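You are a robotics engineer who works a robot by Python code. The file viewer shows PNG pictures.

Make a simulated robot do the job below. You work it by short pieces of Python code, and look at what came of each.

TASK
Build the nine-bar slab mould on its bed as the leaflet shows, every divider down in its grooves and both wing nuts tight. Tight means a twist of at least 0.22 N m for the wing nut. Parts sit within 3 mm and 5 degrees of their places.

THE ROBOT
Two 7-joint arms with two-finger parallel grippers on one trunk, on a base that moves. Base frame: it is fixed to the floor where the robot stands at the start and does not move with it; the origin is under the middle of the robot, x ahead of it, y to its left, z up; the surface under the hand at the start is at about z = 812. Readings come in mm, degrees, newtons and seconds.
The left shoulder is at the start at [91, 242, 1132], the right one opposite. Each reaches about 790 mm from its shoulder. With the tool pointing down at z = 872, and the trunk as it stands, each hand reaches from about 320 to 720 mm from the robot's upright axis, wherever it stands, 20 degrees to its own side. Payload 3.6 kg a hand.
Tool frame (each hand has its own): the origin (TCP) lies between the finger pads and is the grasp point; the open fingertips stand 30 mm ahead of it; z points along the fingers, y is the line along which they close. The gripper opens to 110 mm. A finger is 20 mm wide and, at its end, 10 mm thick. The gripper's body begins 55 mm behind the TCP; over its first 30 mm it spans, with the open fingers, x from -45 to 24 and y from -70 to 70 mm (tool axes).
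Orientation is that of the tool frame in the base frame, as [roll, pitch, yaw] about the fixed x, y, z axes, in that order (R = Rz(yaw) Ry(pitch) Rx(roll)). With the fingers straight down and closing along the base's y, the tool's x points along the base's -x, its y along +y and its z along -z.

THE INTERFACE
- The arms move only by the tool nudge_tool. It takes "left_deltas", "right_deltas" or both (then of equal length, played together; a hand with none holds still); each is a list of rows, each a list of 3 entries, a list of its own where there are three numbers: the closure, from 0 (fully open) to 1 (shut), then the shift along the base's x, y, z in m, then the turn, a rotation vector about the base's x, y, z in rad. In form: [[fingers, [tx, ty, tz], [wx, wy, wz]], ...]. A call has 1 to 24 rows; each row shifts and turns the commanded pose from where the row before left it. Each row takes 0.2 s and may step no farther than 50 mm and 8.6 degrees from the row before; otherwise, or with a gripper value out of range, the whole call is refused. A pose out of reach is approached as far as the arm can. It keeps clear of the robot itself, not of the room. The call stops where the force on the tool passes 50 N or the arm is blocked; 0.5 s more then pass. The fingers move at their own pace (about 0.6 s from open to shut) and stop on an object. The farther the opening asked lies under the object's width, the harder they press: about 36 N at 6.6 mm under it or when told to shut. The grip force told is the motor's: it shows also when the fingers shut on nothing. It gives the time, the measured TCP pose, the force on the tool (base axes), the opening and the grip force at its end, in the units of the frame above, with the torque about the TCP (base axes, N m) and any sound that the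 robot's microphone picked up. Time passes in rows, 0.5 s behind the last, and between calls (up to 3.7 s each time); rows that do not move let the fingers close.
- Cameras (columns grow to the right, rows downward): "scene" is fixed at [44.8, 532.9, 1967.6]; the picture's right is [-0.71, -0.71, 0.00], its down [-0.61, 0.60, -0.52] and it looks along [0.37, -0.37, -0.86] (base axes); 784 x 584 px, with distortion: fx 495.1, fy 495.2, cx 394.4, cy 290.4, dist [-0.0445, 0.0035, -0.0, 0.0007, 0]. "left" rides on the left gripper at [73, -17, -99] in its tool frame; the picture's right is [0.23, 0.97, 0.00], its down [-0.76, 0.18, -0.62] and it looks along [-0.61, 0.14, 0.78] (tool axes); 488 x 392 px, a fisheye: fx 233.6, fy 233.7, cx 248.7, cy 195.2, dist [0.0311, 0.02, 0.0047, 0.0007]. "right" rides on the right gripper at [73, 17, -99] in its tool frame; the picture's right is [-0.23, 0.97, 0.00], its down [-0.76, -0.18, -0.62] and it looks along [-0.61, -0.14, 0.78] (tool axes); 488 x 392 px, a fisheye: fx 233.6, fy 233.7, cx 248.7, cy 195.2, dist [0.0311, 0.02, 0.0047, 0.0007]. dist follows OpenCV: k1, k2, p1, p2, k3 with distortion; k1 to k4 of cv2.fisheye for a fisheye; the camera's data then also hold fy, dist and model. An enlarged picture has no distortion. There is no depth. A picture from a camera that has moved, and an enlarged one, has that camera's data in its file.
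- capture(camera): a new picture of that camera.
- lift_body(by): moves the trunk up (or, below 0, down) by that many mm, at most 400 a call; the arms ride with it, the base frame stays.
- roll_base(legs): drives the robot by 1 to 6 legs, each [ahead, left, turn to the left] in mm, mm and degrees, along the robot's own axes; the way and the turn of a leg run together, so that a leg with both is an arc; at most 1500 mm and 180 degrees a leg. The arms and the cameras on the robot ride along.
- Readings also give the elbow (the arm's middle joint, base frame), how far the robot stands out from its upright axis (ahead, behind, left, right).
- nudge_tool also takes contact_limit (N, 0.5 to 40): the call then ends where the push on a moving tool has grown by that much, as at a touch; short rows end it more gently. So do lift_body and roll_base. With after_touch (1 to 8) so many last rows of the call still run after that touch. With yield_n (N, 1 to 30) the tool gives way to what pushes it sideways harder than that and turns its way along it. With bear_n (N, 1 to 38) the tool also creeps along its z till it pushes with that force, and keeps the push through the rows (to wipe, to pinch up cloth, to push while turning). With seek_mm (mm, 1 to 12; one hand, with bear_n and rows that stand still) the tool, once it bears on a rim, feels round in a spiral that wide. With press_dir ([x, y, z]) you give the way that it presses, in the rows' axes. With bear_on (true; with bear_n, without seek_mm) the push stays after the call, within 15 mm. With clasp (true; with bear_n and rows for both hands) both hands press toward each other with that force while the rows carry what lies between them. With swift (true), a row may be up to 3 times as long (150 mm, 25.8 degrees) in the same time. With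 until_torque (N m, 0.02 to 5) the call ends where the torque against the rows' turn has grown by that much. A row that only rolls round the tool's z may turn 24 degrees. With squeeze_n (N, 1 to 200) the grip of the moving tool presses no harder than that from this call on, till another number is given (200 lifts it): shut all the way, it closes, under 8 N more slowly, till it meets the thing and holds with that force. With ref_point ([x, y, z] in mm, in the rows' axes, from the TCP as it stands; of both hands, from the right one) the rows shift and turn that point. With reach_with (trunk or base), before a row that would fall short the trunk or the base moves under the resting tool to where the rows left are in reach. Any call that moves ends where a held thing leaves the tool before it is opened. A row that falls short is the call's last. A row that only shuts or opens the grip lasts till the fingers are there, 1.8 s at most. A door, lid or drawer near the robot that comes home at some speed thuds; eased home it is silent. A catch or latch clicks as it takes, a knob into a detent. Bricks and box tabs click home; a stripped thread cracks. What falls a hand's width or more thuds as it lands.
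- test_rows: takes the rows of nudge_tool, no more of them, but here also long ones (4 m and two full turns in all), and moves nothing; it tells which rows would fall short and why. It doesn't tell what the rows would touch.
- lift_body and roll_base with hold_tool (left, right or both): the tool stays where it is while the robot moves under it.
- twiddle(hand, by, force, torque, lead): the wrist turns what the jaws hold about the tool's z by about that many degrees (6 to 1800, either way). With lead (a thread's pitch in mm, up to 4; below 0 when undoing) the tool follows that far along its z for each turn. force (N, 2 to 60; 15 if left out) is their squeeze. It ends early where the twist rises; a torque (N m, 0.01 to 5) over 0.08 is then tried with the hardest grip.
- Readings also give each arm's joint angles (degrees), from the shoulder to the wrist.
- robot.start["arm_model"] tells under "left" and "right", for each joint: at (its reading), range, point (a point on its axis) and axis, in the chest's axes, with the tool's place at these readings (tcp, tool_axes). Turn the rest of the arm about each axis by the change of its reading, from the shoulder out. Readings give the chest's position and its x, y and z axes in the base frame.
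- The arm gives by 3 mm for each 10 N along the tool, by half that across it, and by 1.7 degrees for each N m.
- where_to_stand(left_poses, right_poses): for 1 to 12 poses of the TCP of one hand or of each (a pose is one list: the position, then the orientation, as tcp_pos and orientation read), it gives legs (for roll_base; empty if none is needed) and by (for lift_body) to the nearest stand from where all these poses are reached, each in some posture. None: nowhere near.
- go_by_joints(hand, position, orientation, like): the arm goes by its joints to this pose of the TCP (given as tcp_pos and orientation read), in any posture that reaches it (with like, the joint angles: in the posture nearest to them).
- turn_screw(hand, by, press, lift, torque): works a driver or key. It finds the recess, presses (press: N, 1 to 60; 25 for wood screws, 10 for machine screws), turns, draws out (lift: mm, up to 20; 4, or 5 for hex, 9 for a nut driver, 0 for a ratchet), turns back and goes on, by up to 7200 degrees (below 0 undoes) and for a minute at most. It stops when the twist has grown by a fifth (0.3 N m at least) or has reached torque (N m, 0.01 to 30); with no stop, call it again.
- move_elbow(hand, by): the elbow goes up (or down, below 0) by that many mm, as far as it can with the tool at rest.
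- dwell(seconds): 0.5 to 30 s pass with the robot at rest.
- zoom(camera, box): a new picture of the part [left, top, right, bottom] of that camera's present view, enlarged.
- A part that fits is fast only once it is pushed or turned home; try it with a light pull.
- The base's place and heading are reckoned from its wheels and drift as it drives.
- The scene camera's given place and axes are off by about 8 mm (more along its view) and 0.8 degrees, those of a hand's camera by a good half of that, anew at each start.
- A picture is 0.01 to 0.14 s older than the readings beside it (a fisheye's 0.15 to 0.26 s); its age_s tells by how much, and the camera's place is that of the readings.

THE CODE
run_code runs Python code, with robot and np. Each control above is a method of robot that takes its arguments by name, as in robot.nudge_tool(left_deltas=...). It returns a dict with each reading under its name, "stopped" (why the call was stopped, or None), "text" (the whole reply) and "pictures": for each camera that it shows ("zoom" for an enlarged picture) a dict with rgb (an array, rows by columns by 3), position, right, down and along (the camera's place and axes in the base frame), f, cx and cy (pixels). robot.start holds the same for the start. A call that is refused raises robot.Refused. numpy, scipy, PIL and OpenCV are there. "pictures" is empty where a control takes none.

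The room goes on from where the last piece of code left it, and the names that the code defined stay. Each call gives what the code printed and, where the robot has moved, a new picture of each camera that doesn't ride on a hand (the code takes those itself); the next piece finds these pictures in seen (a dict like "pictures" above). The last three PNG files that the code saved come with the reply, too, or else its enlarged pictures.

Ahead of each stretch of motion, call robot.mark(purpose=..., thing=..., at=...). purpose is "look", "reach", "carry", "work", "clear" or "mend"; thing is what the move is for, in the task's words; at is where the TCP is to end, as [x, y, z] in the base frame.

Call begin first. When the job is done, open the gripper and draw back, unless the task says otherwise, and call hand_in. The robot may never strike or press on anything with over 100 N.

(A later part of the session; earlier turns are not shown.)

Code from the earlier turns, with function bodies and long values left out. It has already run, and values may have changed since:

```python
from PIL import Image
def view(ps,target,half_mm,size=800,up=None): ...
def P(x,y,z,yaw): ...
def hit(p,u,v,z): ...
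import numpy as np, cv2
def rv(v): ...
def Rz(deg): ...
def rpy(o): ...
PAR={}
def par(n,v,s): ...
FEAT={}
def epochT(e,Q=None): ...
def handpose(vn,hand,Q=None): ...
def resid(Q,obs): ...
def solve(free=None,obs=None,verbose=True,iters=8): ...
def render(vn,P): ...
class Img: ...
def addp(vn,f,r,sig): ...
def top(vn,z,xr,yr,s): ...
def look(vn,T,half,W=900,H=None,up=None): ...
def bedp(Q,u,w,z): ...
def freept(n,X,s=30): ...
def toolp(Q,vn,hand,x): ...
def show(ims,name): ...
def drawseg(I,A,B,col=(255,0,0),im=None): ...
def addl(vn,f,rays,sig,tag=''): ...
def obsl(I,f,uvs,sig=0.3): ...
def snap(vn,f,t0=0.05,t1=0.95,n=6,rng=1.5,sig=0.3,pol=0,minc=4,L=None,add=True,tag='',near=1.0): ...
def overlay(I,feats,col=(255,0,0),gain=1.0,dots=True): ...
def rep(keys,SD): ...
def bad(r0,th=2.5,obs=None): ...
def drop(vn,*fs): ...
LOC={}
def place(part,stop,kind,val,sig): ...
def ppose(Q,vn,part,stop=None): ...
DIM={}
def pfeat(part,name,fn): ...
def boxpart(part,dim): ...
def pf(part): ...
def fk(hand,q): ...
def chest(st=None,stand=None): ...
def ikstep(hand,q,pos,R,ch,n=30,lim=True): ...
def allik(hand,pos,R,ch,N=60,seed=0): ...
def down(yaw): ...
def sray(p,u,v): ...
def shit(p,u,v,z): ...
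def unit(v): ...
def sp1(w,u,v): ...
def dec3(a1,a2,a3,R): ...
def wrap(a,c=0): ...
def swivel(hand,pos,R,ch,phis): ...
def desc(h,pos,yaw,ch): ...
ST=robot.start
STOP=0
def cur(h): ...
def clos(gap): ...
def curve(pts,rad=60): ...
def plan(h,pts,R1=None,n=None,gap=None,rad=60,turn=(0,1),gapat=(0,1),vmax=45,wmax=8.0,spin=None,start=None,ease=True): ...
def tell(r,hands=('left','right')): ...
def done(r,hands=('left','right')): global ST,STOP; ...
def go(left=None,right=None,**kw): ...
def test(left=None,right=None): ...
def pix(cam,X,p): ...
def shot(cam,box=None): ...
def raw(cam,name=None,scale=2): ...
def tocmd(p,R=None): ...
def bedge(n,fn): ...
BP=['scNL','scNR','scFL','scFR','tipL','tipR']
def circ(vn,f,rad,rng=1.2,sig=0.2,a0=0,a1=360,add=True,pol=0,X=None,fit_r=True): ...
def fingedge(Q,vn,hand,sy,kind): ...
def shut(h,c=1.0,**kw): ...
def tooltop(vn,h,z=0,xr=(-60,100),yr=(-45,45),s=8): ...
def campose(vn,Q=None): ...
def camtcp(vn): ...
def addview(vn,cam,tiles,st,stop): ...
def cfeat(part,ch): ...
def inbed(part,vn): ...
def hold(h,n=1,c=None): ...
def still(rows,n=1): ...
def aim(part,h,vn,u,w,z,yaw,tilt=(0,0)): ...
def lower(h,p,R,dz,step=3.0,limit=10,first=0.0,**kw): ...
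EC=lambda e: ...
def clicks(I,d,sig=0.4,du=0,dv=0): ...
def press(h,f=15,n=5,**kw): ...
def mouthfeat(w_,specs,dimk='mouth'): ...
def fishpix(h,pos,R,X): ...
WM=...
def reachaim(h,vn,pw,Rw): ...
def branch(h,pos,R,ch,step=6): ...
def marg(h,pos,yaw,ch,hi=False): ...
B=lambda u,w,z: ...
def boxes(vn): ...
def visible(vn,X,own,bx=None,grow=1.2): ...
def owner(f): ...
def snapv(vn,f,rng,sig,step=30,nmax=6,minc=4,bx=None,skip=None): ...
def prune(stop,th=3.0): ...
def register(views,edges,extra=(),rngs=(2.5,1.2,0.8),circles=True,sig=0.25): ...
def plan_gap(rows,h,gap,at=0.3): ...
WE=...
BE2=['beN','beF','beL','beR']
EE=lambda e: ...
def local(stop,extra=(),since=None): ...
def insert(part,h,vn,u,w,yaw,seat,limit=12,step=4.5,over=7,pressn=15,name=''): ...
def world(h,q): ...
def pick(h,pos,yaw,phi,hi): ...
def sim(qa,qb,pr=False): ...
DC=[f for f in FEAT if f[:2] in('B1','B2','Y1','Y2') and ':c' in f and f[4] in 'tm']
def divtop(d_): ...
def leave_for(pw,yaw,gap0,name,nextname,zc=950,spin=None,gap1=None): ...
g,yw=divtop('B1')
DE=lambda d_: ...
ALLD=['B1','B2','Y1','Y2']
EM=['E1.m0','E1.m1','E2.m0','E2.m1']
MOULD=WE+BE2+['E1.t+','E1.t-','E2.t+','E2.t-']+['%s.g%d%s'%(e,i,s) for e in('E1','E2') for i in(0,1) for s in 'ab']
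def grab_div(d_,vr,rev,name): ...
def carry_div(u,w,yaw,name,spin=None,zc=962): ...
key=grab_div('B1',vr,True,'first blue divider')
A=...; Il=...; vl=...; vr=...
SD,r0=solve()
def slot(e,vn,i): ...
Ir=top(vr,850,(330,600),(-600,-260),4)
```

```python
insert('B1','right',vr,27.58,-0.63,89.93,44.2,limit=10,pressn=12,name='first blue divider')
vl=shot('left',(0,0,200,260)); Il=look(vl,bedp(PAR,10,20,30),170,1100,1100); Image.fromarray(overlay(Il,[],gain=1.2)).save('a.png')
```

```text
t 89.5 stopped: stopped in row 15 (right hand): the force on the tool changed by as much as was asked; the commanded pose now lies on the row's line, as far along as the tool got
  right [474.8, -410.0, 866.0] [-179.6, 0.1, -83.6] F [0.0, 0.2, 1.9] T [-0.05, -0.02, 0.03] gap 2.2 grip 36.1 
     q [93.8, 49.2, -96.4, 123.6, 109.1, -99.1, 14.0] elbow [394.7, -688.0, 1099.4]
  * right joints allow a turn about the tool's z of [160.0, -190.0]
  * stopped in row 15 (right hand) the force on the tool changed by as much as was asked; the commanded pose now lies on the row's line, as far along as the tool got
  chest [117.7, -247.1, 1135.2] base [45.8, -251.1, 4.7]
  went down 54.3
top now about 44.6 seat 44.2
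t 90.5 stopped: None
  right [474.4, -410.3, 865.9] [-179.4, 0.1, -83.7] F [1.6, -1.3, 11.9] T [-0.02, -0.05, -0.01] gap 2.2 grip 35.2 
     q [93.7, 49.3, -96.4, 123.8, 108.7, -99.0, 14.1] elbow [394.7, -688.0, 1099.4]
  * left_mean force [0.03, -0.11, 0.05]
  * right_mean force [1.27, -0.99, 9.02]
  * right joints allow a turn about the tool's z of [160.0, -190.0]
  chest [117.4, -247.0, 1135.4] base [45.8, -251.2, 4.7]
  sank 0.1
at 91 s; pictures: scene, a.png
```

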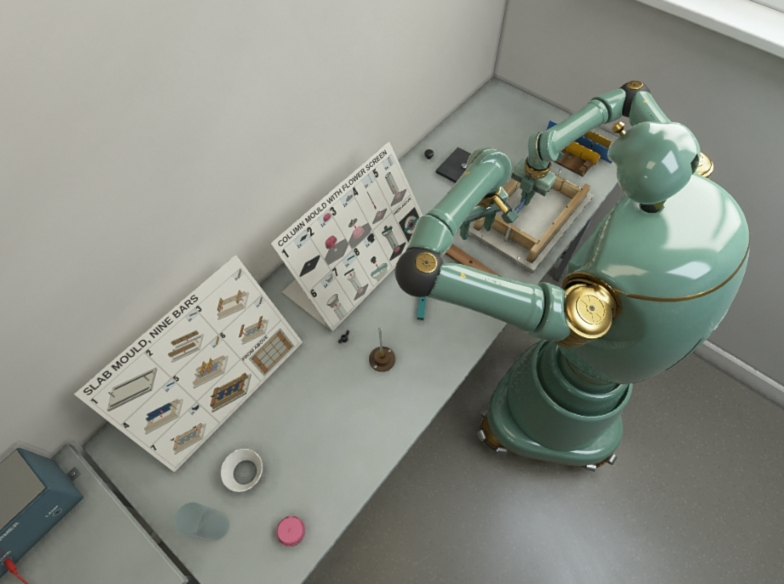

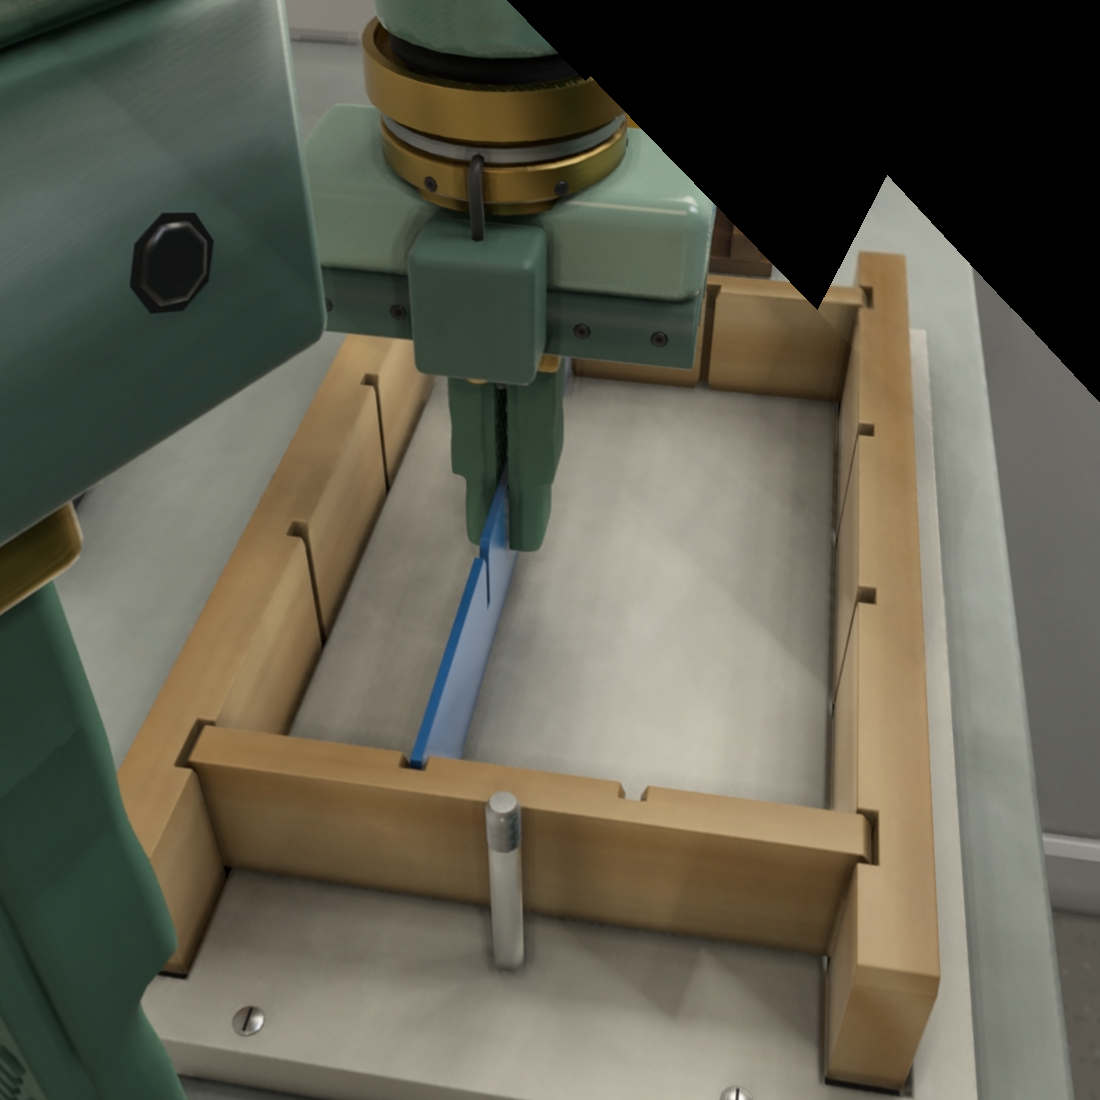

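```python
g,yw=divtop('B2')
ok=leave_for(g+[0,0,50],yw,20,'first blue divider','second blue divider',spin=-90,zc=940)
place('B1',STOP-1,'bed',[27.6,-0.6,44.2,0,0,89.93],[0.5,1,0.5,1,.2,.2])
vr=shot('right')
SD=register([vr],MOULD+[d_+'.'+e for d_ in('Y1','B2','Y2') for e in('t+','t-')]+['B2;k0a','B2;k0b','B2;k1a','B2;k1b'],rngs=(2,1.0,0.7)); rep(['n_%d_right'%STOP],SD)
Ir=top(vr,853,(380,640),(-860,-560),3.4)
Image.fromarray(overlay(Ir,[d_+'.'+e for d_ in('Y1','B2','Y2') for e in('t+','t-')]+['B2;k0a','B2;k0b','B2;k1a','B2;k1b']+DC+BP)).save('a.png')
```

```text
t 92.0 stopped: None
  right [475.3, -409.7, 865.9] [-179.4, 0.1, -83.7] F [-0.3, 0.3, 1.1] T [0.0, -0.02, -0.03] gap 20.3 grip 0.0 
     q [93.8, 49.4, -96.4, 123.9, 108.8, -99.1, 14.2] elbow [394.7, -688.0, 1099.4]
  * left_mean force [-0.13, 0.03, 0.22]
  * right_mean force [-0.1, -0.23, 0.73]
  * right joints allow a turn about the tool's z of [160.0, -190.0]
  chest [117.9, -247.1, 1135.2] base [45.8, -251.1, 4.7]
test: every row is in reach
t 95.9 stopped: None
  right [509.9, -750.8, 900.0] [-180.0, -0.1, -173.9] F [0.3, -0.1, -0.1] T [-0.01, -0.01, 0.02] gap 20.3 grip 0.2 
     q [100.5, 87.0, -96.3, 96.3, 119.9, -99.8, 38.6] elbow [226.4, -789.7, 1127.6]
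  * left_mean force [-0.22, 0.14, 0.09]
  * right_mean force [0.13, -0.12, 0.0]
  * right joints allow a turn about the tool's z of [130.0, -210.0]
  chest [117.9, -247.3, 1135.2] base [45.8, -251.1, 4.7]
registered ['r37'] points 49 dropped 0 rms 0.77
n_37_right [-0.91 -0.82  1.66  0.09 -0.03  0.02] +- [0.19 0.09 0.21 0.06 0.08 0.04]
at 96 s; pictures: scene, a.png
```

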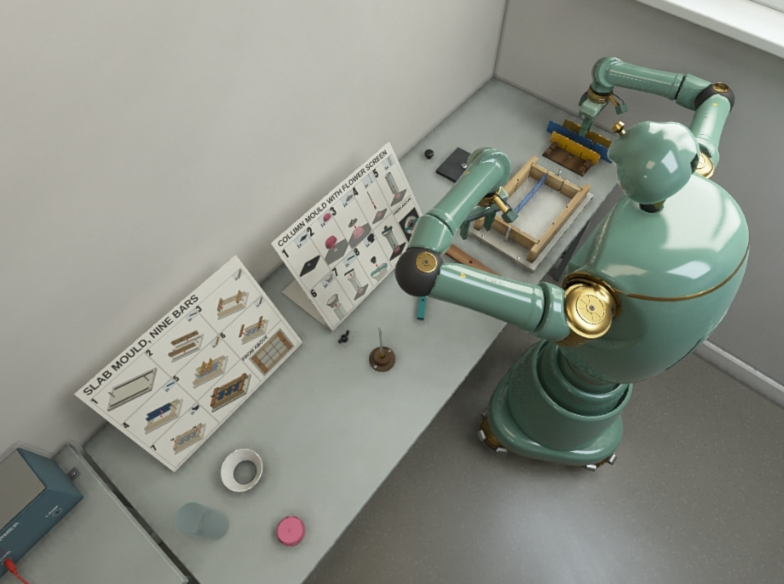

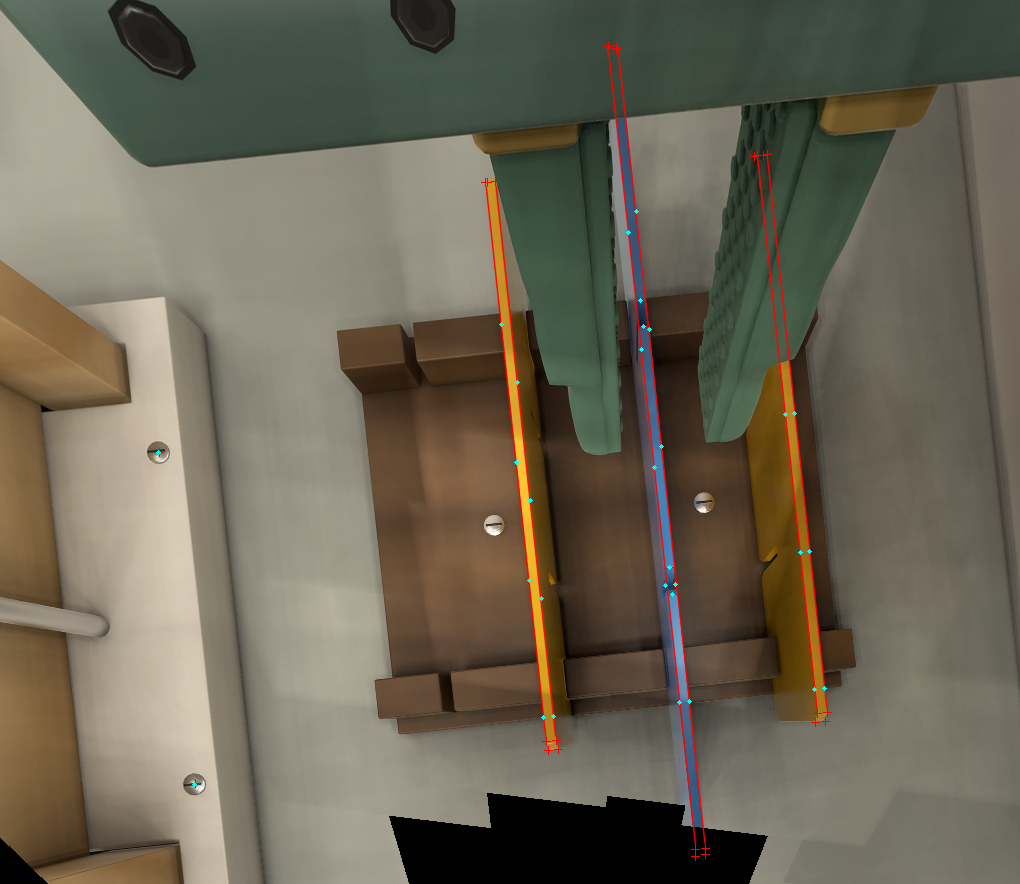

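```python
key=grab_div('B2',vr,False,'second blue divider')
if carry_div(-27.4,-0.7,-90,'second blue divider',spin=90):
    vr=shot('right'); vl=shot('left',(0,0,200,260))
    A=tooltop(vr,'right',-3,xr=(-60,100),yr=(-22,22),s=10); Il=look(vl,bedp(PAR,-10,30,60),150,1600,1300)
    Image.fromarray(np.vstack([overlay(A,DE('B2')+['B2.b+','B2.b-','B2;k1a','B2;k1b']),overlay(Il,EC('B2')+['B2.b-','B2.t-']+EM+WM+BP,gain=1.2)])).save('a.png')
```

```text
t 97.6 stopped: None
  right [509.9, -752.3, 857.0] [179.8, 0.1, -173.9] F [0.3, -0.7, 1.3] T [0.01, -0.1, -0.03] gap 2.0 grip 36.4 
     q [95.2, 85.5, -98.5, 94.4, 114.9, -89.7, 34.0] elbow [232.2, -789.5, 1124.0]
  * left_mean force [-0.14, 0.15, -0.1]
  * right_mean force [-0.25, 0.2, 0.01]
  * right joints allow a turn about the tool's z of [140.0, -200.0]
  chest [117.7, -247.1, 1135.3] base [45.8, -251.1, 4.7]
test: every row is in reach
t 101.5 stopped: None
  right [417.6, -415.8, 921.3] [179.9, 0.1, -83.7] F [0.9, -0.3, -0.2] T [0.01, 0.03, -0.01] gap 2.0 grip 35.9 
     q [101.3, 53.3, -94.5, 137.6, 119.6, -105.1, 25.7] elbow [384.8, -704.0, 1127.9]
  * left_mean force [-0.45, -0.12, 0.33]
  * right_mean force [0.0, 0.18, -0.55]
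  * right joints allow a turn about the tool's z of [160.0, -230.0]
  chest [118.1, -247.0, 1134.8] base [45.8, -251.2, 4.7]
at 102 s; pictures: scene, a.png
```

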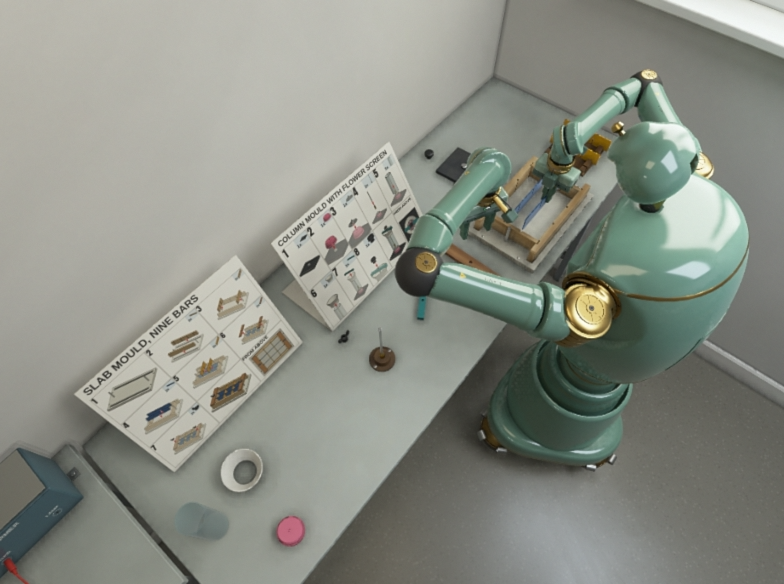

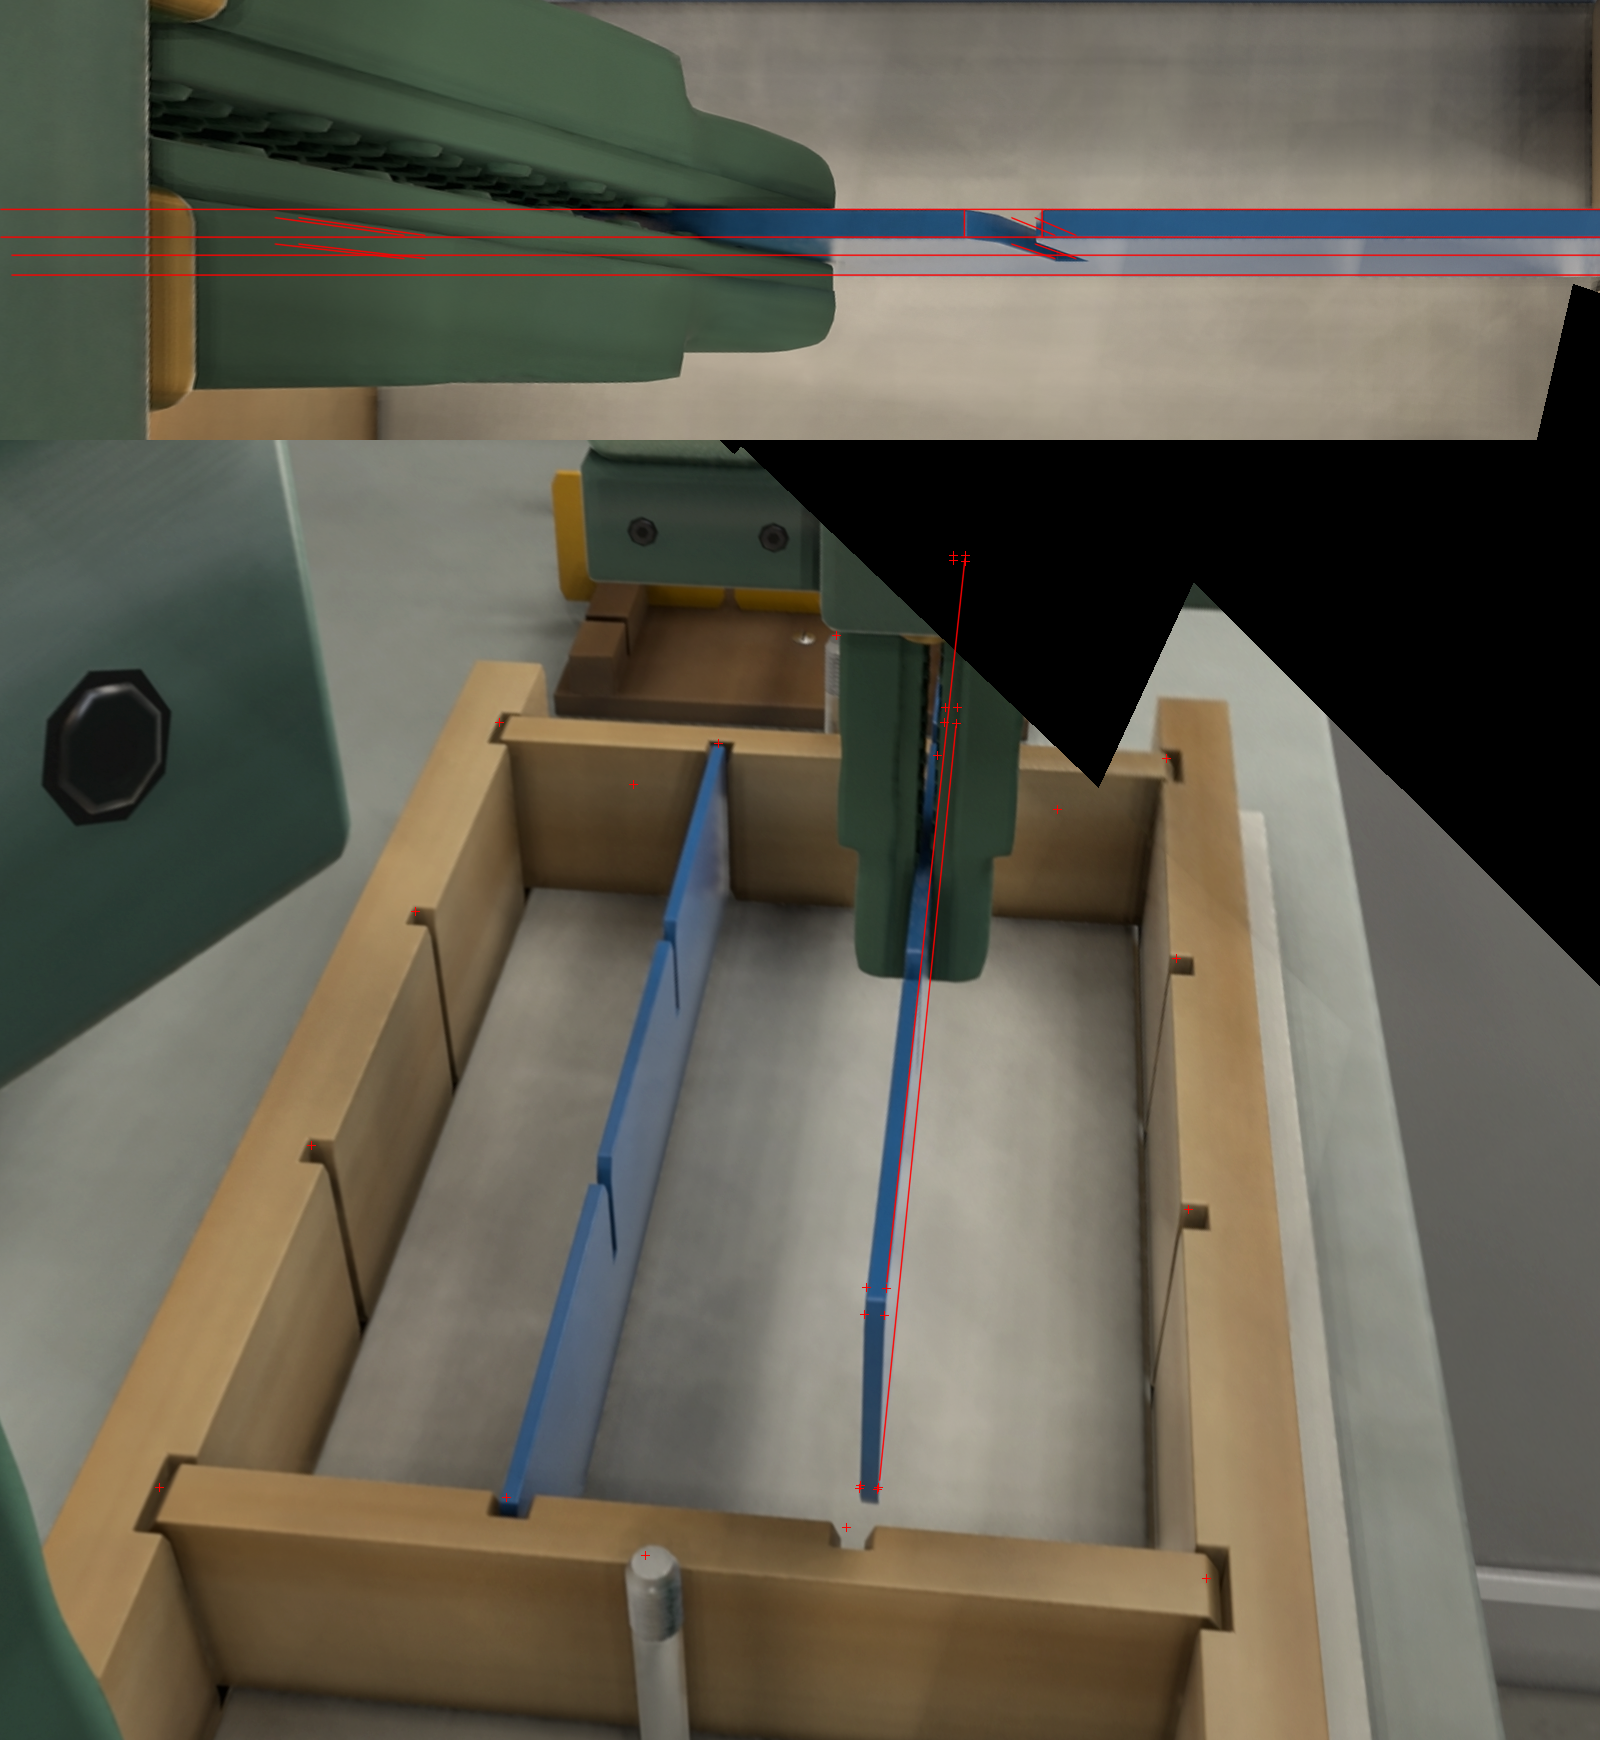

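```python
obsl(A,'B2;k1a',[(964,224)],0.15); obsl(A,'B2;k1b',[(1044,224)],0.15); obsl(A,'B2.g1a-',[(1025,249),(1052,259)],0.15)
clicks(Il,{'B2:ct-+':(867,1297),'B2:ct--':(886,1298),'B2:cm-+':(865,1323),'B2:cm--':(884,1324),'B2:cb-+':(860,1501),'B2:cb--':(878,1502),'E2.m1':(852,1535),'E2.m0':(512,1505),'tipL':(653,1563),'W1.m1':(1195,1217),'W1.m2':(1183,965),'W2.m2':(317,1151),'W2.m1':(421,917)},0.35,dv=440)
local(STOP,[key])
kb1=LOC['B1'][-1][2]
SD=register([vr,vl],MOULD+['B2.t+','B2.t-','B2.b-','B1.t+','B1.t-','B1;k0a','B1;k0b','B1;k1a','B1;k1b'],[key,kb1],rngs=(1.0,0.7)); print(inbed('B2',vr))
SD,r0=solve(); rep([key,kb1,'E1@23','E2@30'],SD); e=inbed('B2',vr); print(e)
a,b=slot('E1',vr,0),slot('E2',vr,1); print(a,b)
tu,tw=(a+b)[:2]/2; tyaw=-90-np.degrees(np.arctan2(b[0]-a[0],b[1]-a[1])); print(tu,tw,tyaw)
if abs(e[0]-tu)<4 and abs(e[1]-tw)<4:
    insert('B2','right',vr,tu,tw,tyaw,44.2,limit=10,pressn=12,name='second blue divider')
    vl=shot('left',(0,0,200,260)); Il=look(vl,bedp(PAR,0,20,30),170,1000,1000); Image.fromarray(overlay(Il,[],gain=1.2)).save('a.png')
```

```text
registered ['r39', 'l39'] points 173 dropped 0 rms 0.51
[-29.01  -0.07  98.23  -0.17   0.42 -89.8 ]
iters 4 n 1913 rms 0.56
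B2@38 [ 0.27 -0.16 -4.62 -0.17  0.26  0.07] +- [0.34 0.13 0.87 0.17 0.39 0.1 ]
B1@36 [28.58 -0.73 44.64 -0.05  0.09 89.98] +- [0.13 0.21 0.28 0.99 0.17 0.08]
E1@23 [  -0.1  -123.38   44.78    0.17    0.02    0.32] +- [0.15 0.14 0.12 0.43 0.09 0.06]
E2@30 [  0.29 121.71  44.72  -0.5   -0.02 180.16] +- [0.14 0.19 0.19 0.48 0.14 0.12]
[-29.04  -0.26  98.21  -0.13   0.34 -89.81]
[ -27.57 -119.98   44.8 ] [-27.15 118.08  44.7 ]
-27.36388592388702 -0.9507007215755578 -90.1008072327212
t 105.1 stopped: stopped in row 15 (right hand): the force on the tool changed by as much as was asked; the commanded pose now lies on the row's line, as far along as the tool got
  right [420.7, -414.8, 867.2] [-179.9, 0.1, -83.7] F [-1.9, 0.3, 3.0] T [0.18, 0.09, -0.01] gap 2.0 grip 36.6 
     q [92.3, 52.7, -96.7, 135.1, 107.4, -101.3, 23.1] elbow [381.8, -700.1, 1095.0]
  * right joints allow a turn about the tool's z of [150.0, -200.0]
  * stopped in row 15 (right hand) the force on the tool changed by as much as was asked; the commanded pose now lies on the row's line, as far along as the tool got
  chest [117.8, -247.2, 1134.8] base [45.8, -251.2, 4.7]
  went down 54.1
top now about 44.1 seat 44.2
t 106.0 stopped: None
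  right [420.6, -414.7, 867.1] [-179.8, 0.1, -83.7] F [-1.8, -3.1, 13.1] T [0.19, 0.13, 0.02] gap 2.0 grip 36.0 
     q [92.2, 52.7, -96.7, 135.1, 107.2, -101.3, 23.1] elbow [381.8, -700.1, 1095.0]
  * left_mean force [-0.3, 0.0, -0.13]
  * right_mean force [-1.47, -1.58, 9.17]
  * right joints allow a turn about the tool's z of [150.0, -200.0]
  chest [115.3, -247.2, 1134.6] base [45.8, -251.2, 4.7]
  sank 0.1
at 106 s; pictures: scene, a.png
```

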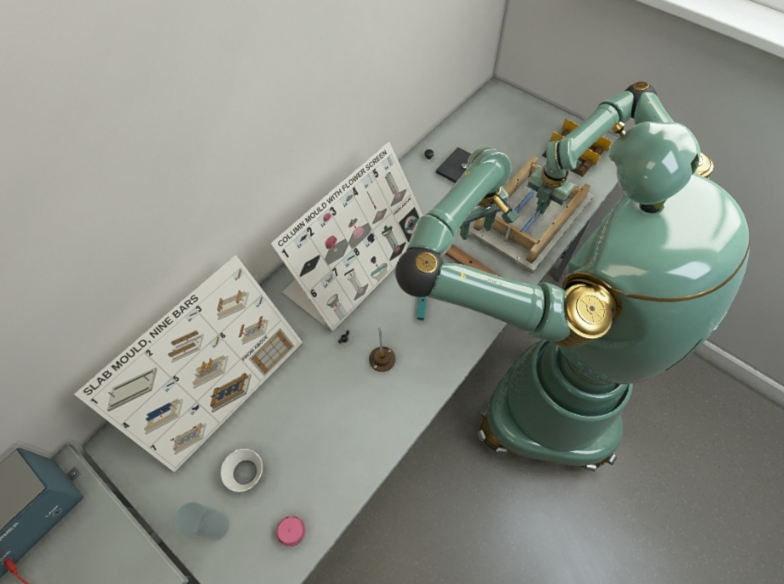

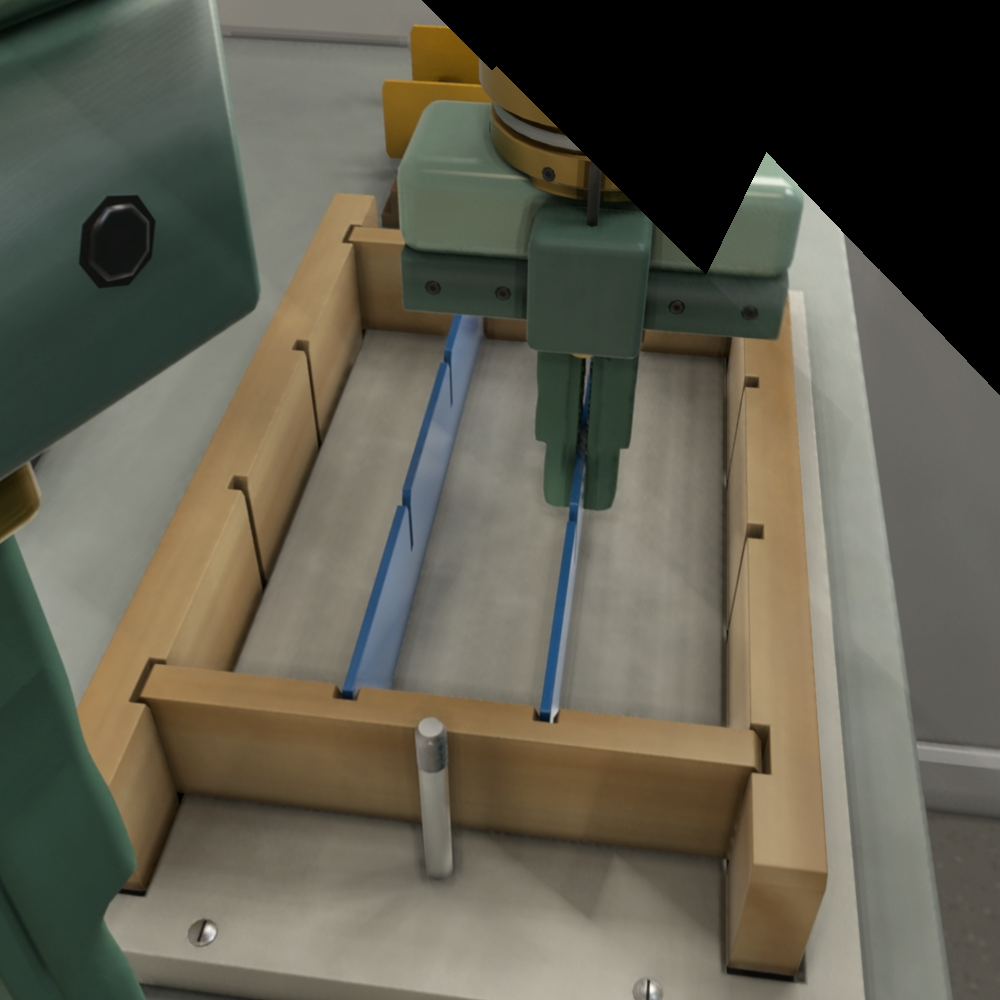

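```python
g,yw=divtop('Y1')
ok=leave_for(g+[0,0,50],yw,20,'second blue divider','first yellow divider',spin=-90,zc=940)
place('B2',STOP-1,'bed',[-27.3,-0.9,44.3,0,0,-90.1],[0.8,1,0.5,1,.2,.2]); kb2=LOC['B2'][-1][2]
vr=shot('right'); vl=shot('left',(0,0,200,260))
BL=['B1.t+','B1.t-','B2.t+','B2.t-']+['%s;k%d%s'%(b,i,s) for b in('B1','B2') for i in(0,1) for s in 'ab']
for d_ in('Y1','Y2'):
    for nx,sx in(('+',1),('-',-1)): pfeat(d_,'e'+nx,lambda d,sx=sx:[[sx*d[0],-d[1],-2.7],[sx*d[0],d[1],-2.7]])
SD=register([vr,vl],MOULD+BL+[d_+'.'+e for d_ in('Y1','Y2') for e in('t+','t-')],[kb2],rngs=(2,1.0,0.7)); rep(['n_%d_right'%STOP,kb2],SD)
Ir=top(vr,853,(380,640),(-830,-560),3.4); Il=look(vl,bedp(PAR,0,20,30),170,900,884)
show([overlay(Ir,[d_+'.'+e for d_ in('Y1','Y2') for e in('t+','t-')]+DC+BP),overlay(Il,BL,gain=1.2)],'a.png')
```

```text
t 107.5 stopped: None
  right [420.4, -414.7, 867.4] [-180.0, 0.1, -83.7] F [0.5, 0.1, -0.2] T [0.01, 0.0, 0.01] gap 20.2 grip 0.2 
     q [92.4, 52.7, -96.7, 135.2, 107.5, -101.3, 23.2] elbow [381.8, -700.1, 1095.0]
  * left_mean force [-0.18, 0.14, 0.09]
  * right_mean force [-0.46, -0.06, 0.27]
  * right joints allow a turn about the tool's z of [150.0, -200.0]
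  chest [116.6, -247.4, 1135.6] base [45.8, -251.1, 4.7]
test: every row is in reach
t 111.1 stopped: None
  right [506.4, -713.1, 900.5] [-179.8, -0.7, -174.2] F [-0.4, -0.6, -0.2] T [0.04, 0.01, -0.02] gap 20.2 grip 0.0 
     q [100.0, 85.8, -95.7, 102.8, 119.5, -100.9, 47.0] elbow [231.3, -789.1, 1128.3]
  * left_mean force [-0.05, 0.17, 0.14]
  * right_mean force [0.08, 0.5, -0.04]
  * right joints allow a turn about the tool's z of [120.0, -220.0]
  chest [116.7, -247.5, 1135.6] base [45.8, -251.1, 4.7]
registered ['r43', 'l43'] points 148 dropped 0 rms 0.5
n_43_right [-0.59  0.36  0.3   0.03 -0.19  0.57] +- [0.22 0.11 0.13 0.05 0.07 0.05]
B2@42 [-26.05  -1.8   44.49   0.01   0.05 -89.94] +- [0.1  0.53 0.41 1.   0.16 0.06]
at 111 s; pictures: scene, a.png
```

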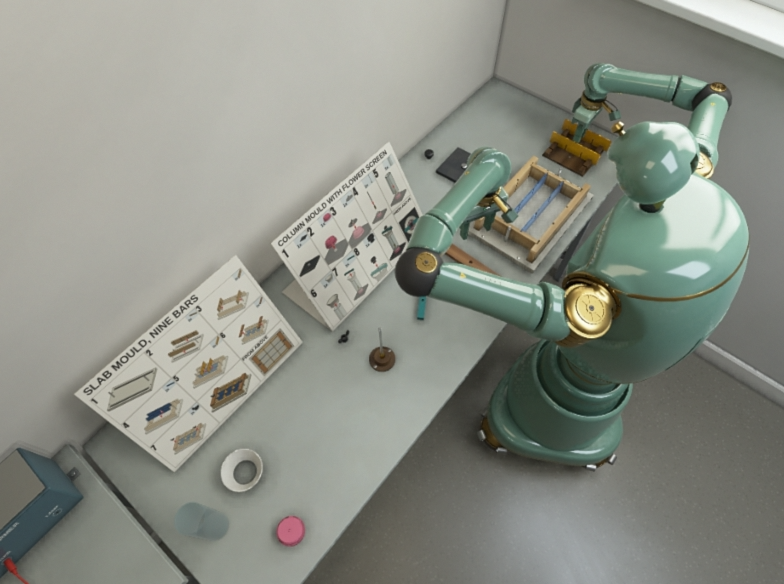

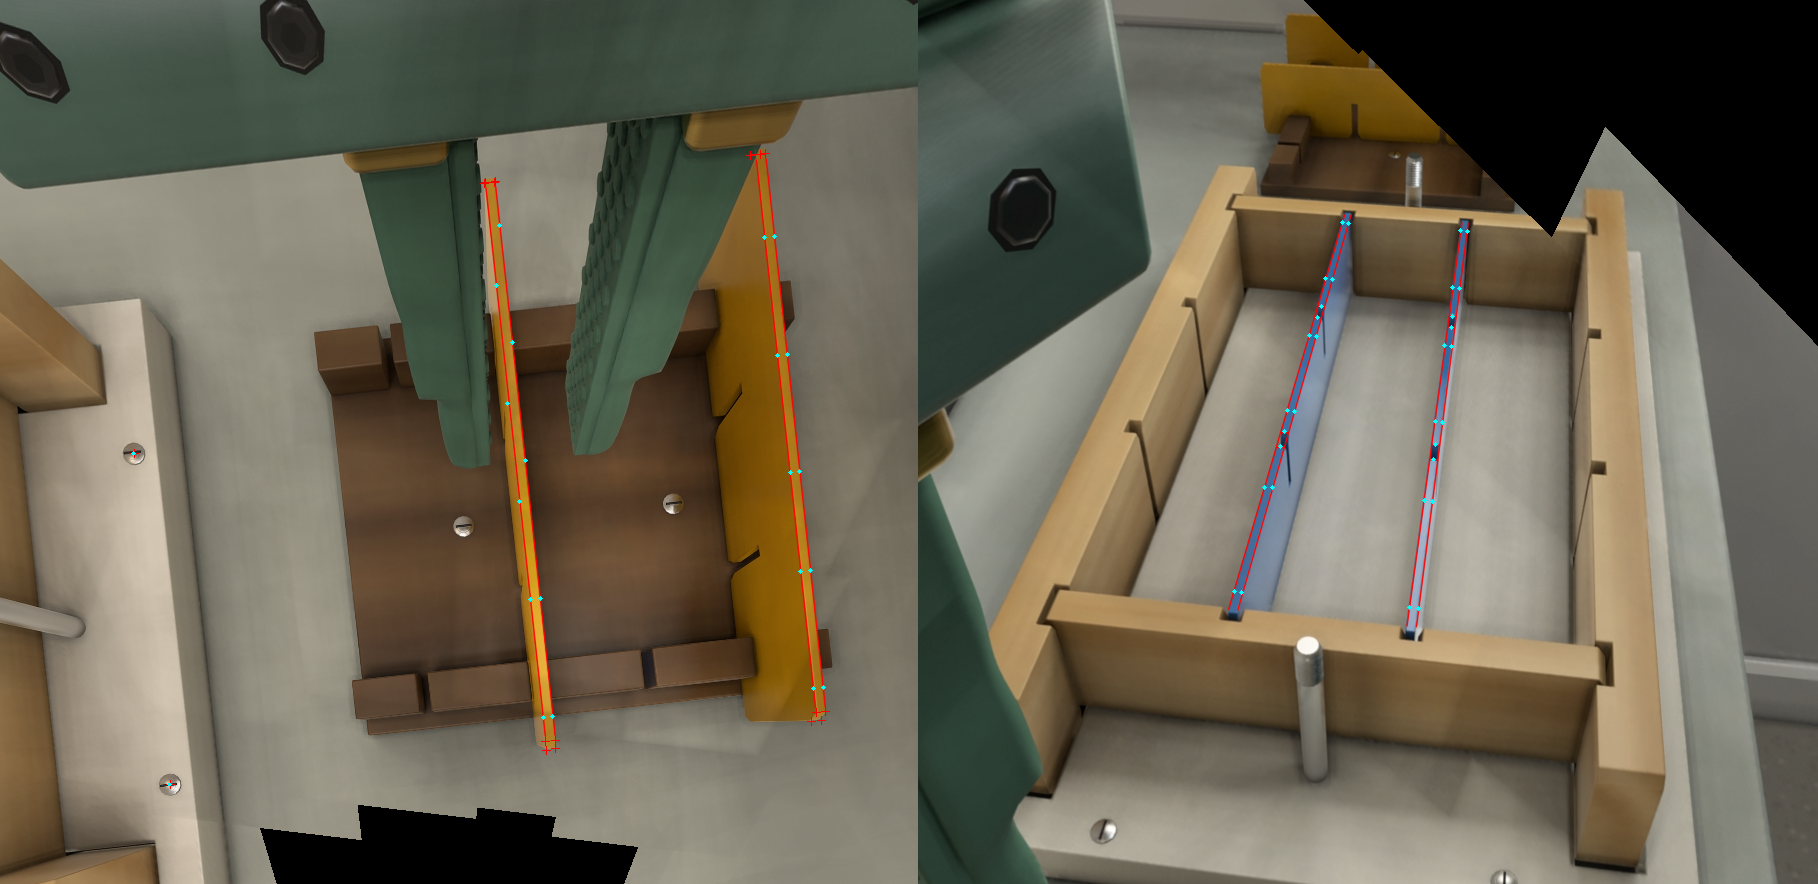

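```python
key=grab_div('Y1',vr,False,'first yellow divider')
if carry_div(0.4,-40.2,180,'first yellow divider',zc=950):
    vr=shot('right'); vl=shot('left',(0,0,200,260))
    A=tooltop(vr,'right',-4,xr=(-60,100),yr=(-22,22),s=10); Il=look(vl,bedp(PAR,0,-40,60),120,1600,1100)
    Image.fromarray(np.vstack([overlay(A,DE('Y1')+EC('Y1')+['Y1.b+','Y1.b-']),overlay(Il,EC('Y1')+['Y1.b-','Y1.t-','Y1.n0','Y1.n1']+EM+WM+BP,gain=1.2)])).save('a.png')
```

```text
t 112.8 stopped: None
  right [505.1, -710.9, 858.8] [-179.7, 0.1, -174.2] F [0.0, -0.1, -0.6] T [-0.04, 0.01, 0.04] gap 2.0 grip 36.1 
     q [94.8, 84.9, -97.7, 102.3, 112.9, -90.9, 43.4] elbow [235.9, -789.5, 1120.8]
  * left_mean force [0.41, 0.1, 0.22]
  * right_mean force [-0.16, -0.56, -0.5]
  * right joints allow a turn about the tool's z of [130.0, -210.0]
  chest [116.7, -247.6, 1135.6] base [45.8, -251.2, 4.7]
test: every row is in reach
t 115.3 stopped: None
  right [450.6, -452.9, 919.9] [179.6, 0.0, -173.6] F [0.5, 0.2, -0.9] T [-0.03, 0.04, -0.03] gap 2.0 grip 36.3 
     q [103.8, 59.8, -97.9, 131.9, 118.8, -101.8, 101.9] elbow [357.3, -723.9, 1136.4]
  * left_mean force [0.06, -0.18, 0.11]
  * right_mean force [0.06, 0.1, -0.53]
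  * right joints allow a turn about the tool's z of [80.0, -310.0]
  chest [115.9, -248.3, 1137.2] base [45.8, -251.2, 4.7]
at 115 s; pictures: scene, a.png
```

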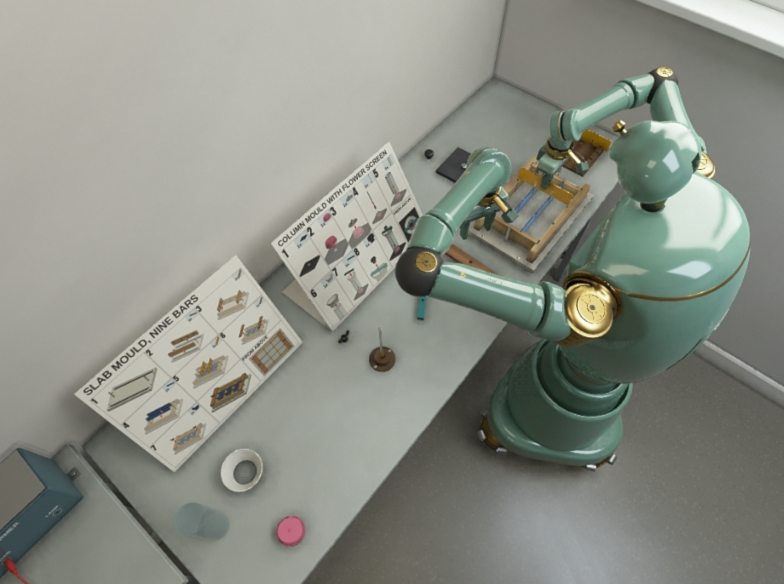

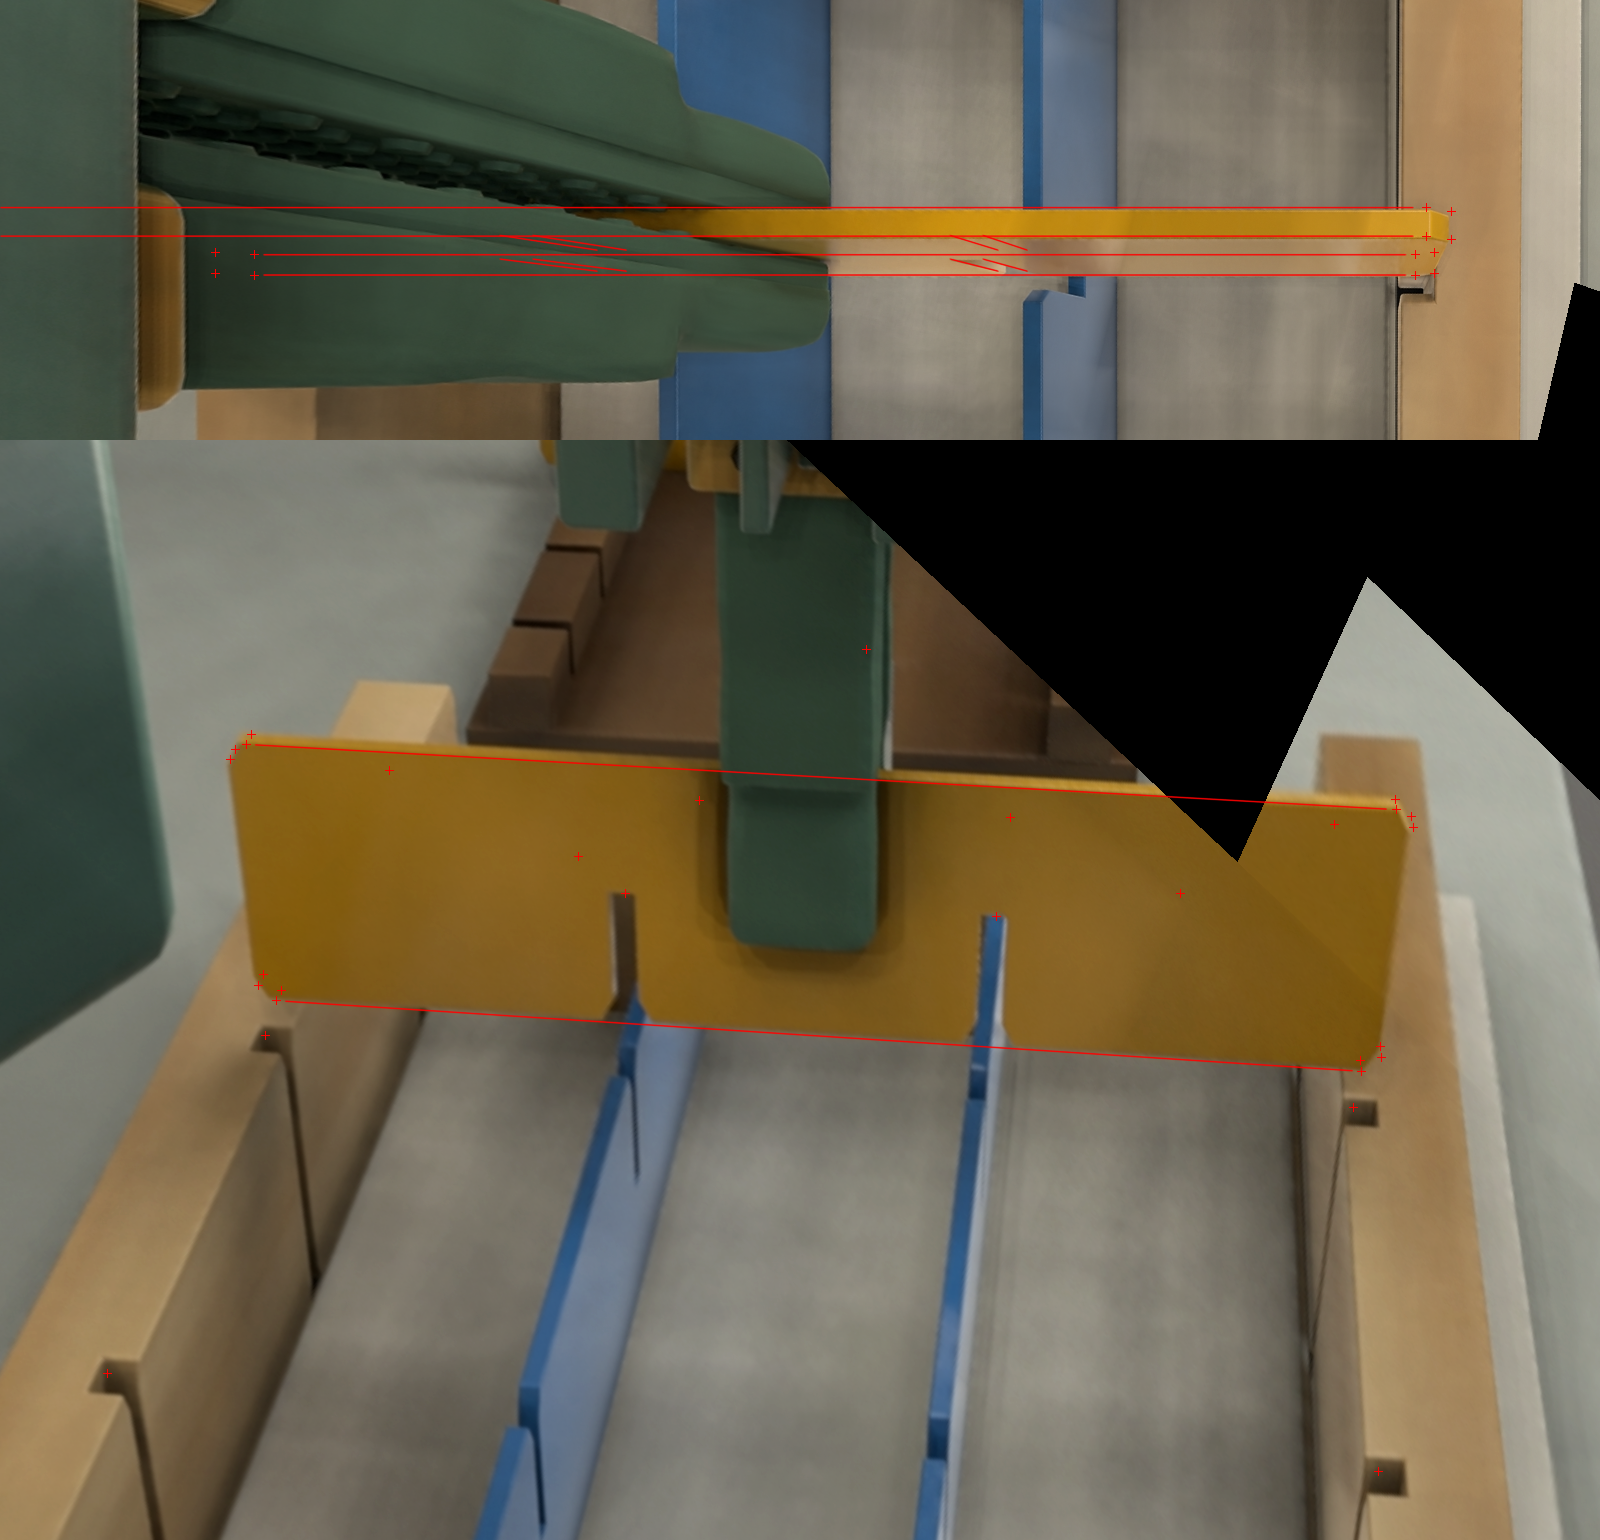

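```python
clicks(A,{'Y1:ct++':(1429,211),'Y1:ct+-':(1429,239),'Y1:cm++':(1449,214),'Y1:cm+-':(1449,242),'Y1:cb+-':(1433,274)},0.2)
clicks(Il,{'Y1:cm--':(229,758),'Y1:ct--':(245,744),'Y1:ct+-':(1395,809),'Y1:cm+-':(1409,828),'Y1:cb--':(256,985),'Y1:cb+-':(1378,1057),'Y1.n0':(623,893),'Y1.n1':(994,916),'W2.m1':(272,1038),'W1.m2':(1361,1113),'W2.m2':(115,1377),'W1.m1':(1386,1477)},0.35,dv=440)
local(STOP,[key])
SD=register([vr,vl],MOULD+BL+['Y1.t+','Y1.t-','Y1.b-','Y1.v--','Y1.v+-'],[key,kb1,kb2],rngs=(1.3,0.7)); print(inbed('Y1',vr))
SD,r0=solve(); rep([key,kb1,kb2,'dY','W1@16','W2@9'],SD); e=inbed('Y1',vr); print(e)
a,b=slot('W1',vr,2),slot('W2',vr,1); print(a,b)
Ir=top(vr,863,(330,600),(-600,-280),4); Image.fromarray(overlay(Ir,MOULD+BL+BP+['Y1.t+','Y1.t-','Y1.b-'])).save('a.png')
```

```text
registered ['r45', 'l45'] points 228 dropped 0 rms 0.75
[  -0.21  -41.67   97.62   -0.25    0.   -179.9 ]
iters 4 n 2289 rms 0.56
Y1@44 [-0.08 -0.21 -4.89  0.08  0.03 -0.03] +- [0.21 0.17 0.72 0.19 0.14 0.13]
B1@36 [28.44 -1.01 44.9  -0.06  0.05 90.01] +- [0.09 0.13 0.14 0.98 0.11 0.06]
B2@42 [-26.06  -1.32  44.97   0.02   0.05 -89.97] +- [0.08 0.16 0.17 0.99 0.13 0.05]
dY [85.19  1.45 44.62 27.4  21.66  2.  ] +- [0.12 0.03 0.24 0.17 0.26 1.  ]
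W1@16 [-89.99  -0.95  45.05   0.21  -0.03 -90.05] +- [0.09 0.1  0.14 0.1  0.05 0.02]
W2@9 [90.18 -0.47 44.97 -0.26  0.06 90.  ] +- [0.09 0.08 0.11 0.11 0.05 0.02]
[  -0.26  -41.63   97.6    -0.33   -0.   -179.9 ]
[-83.66 -40.41  45.1 ] [ 83.82 -39.93  44.98]
at 115 s; pictures: a.png
```

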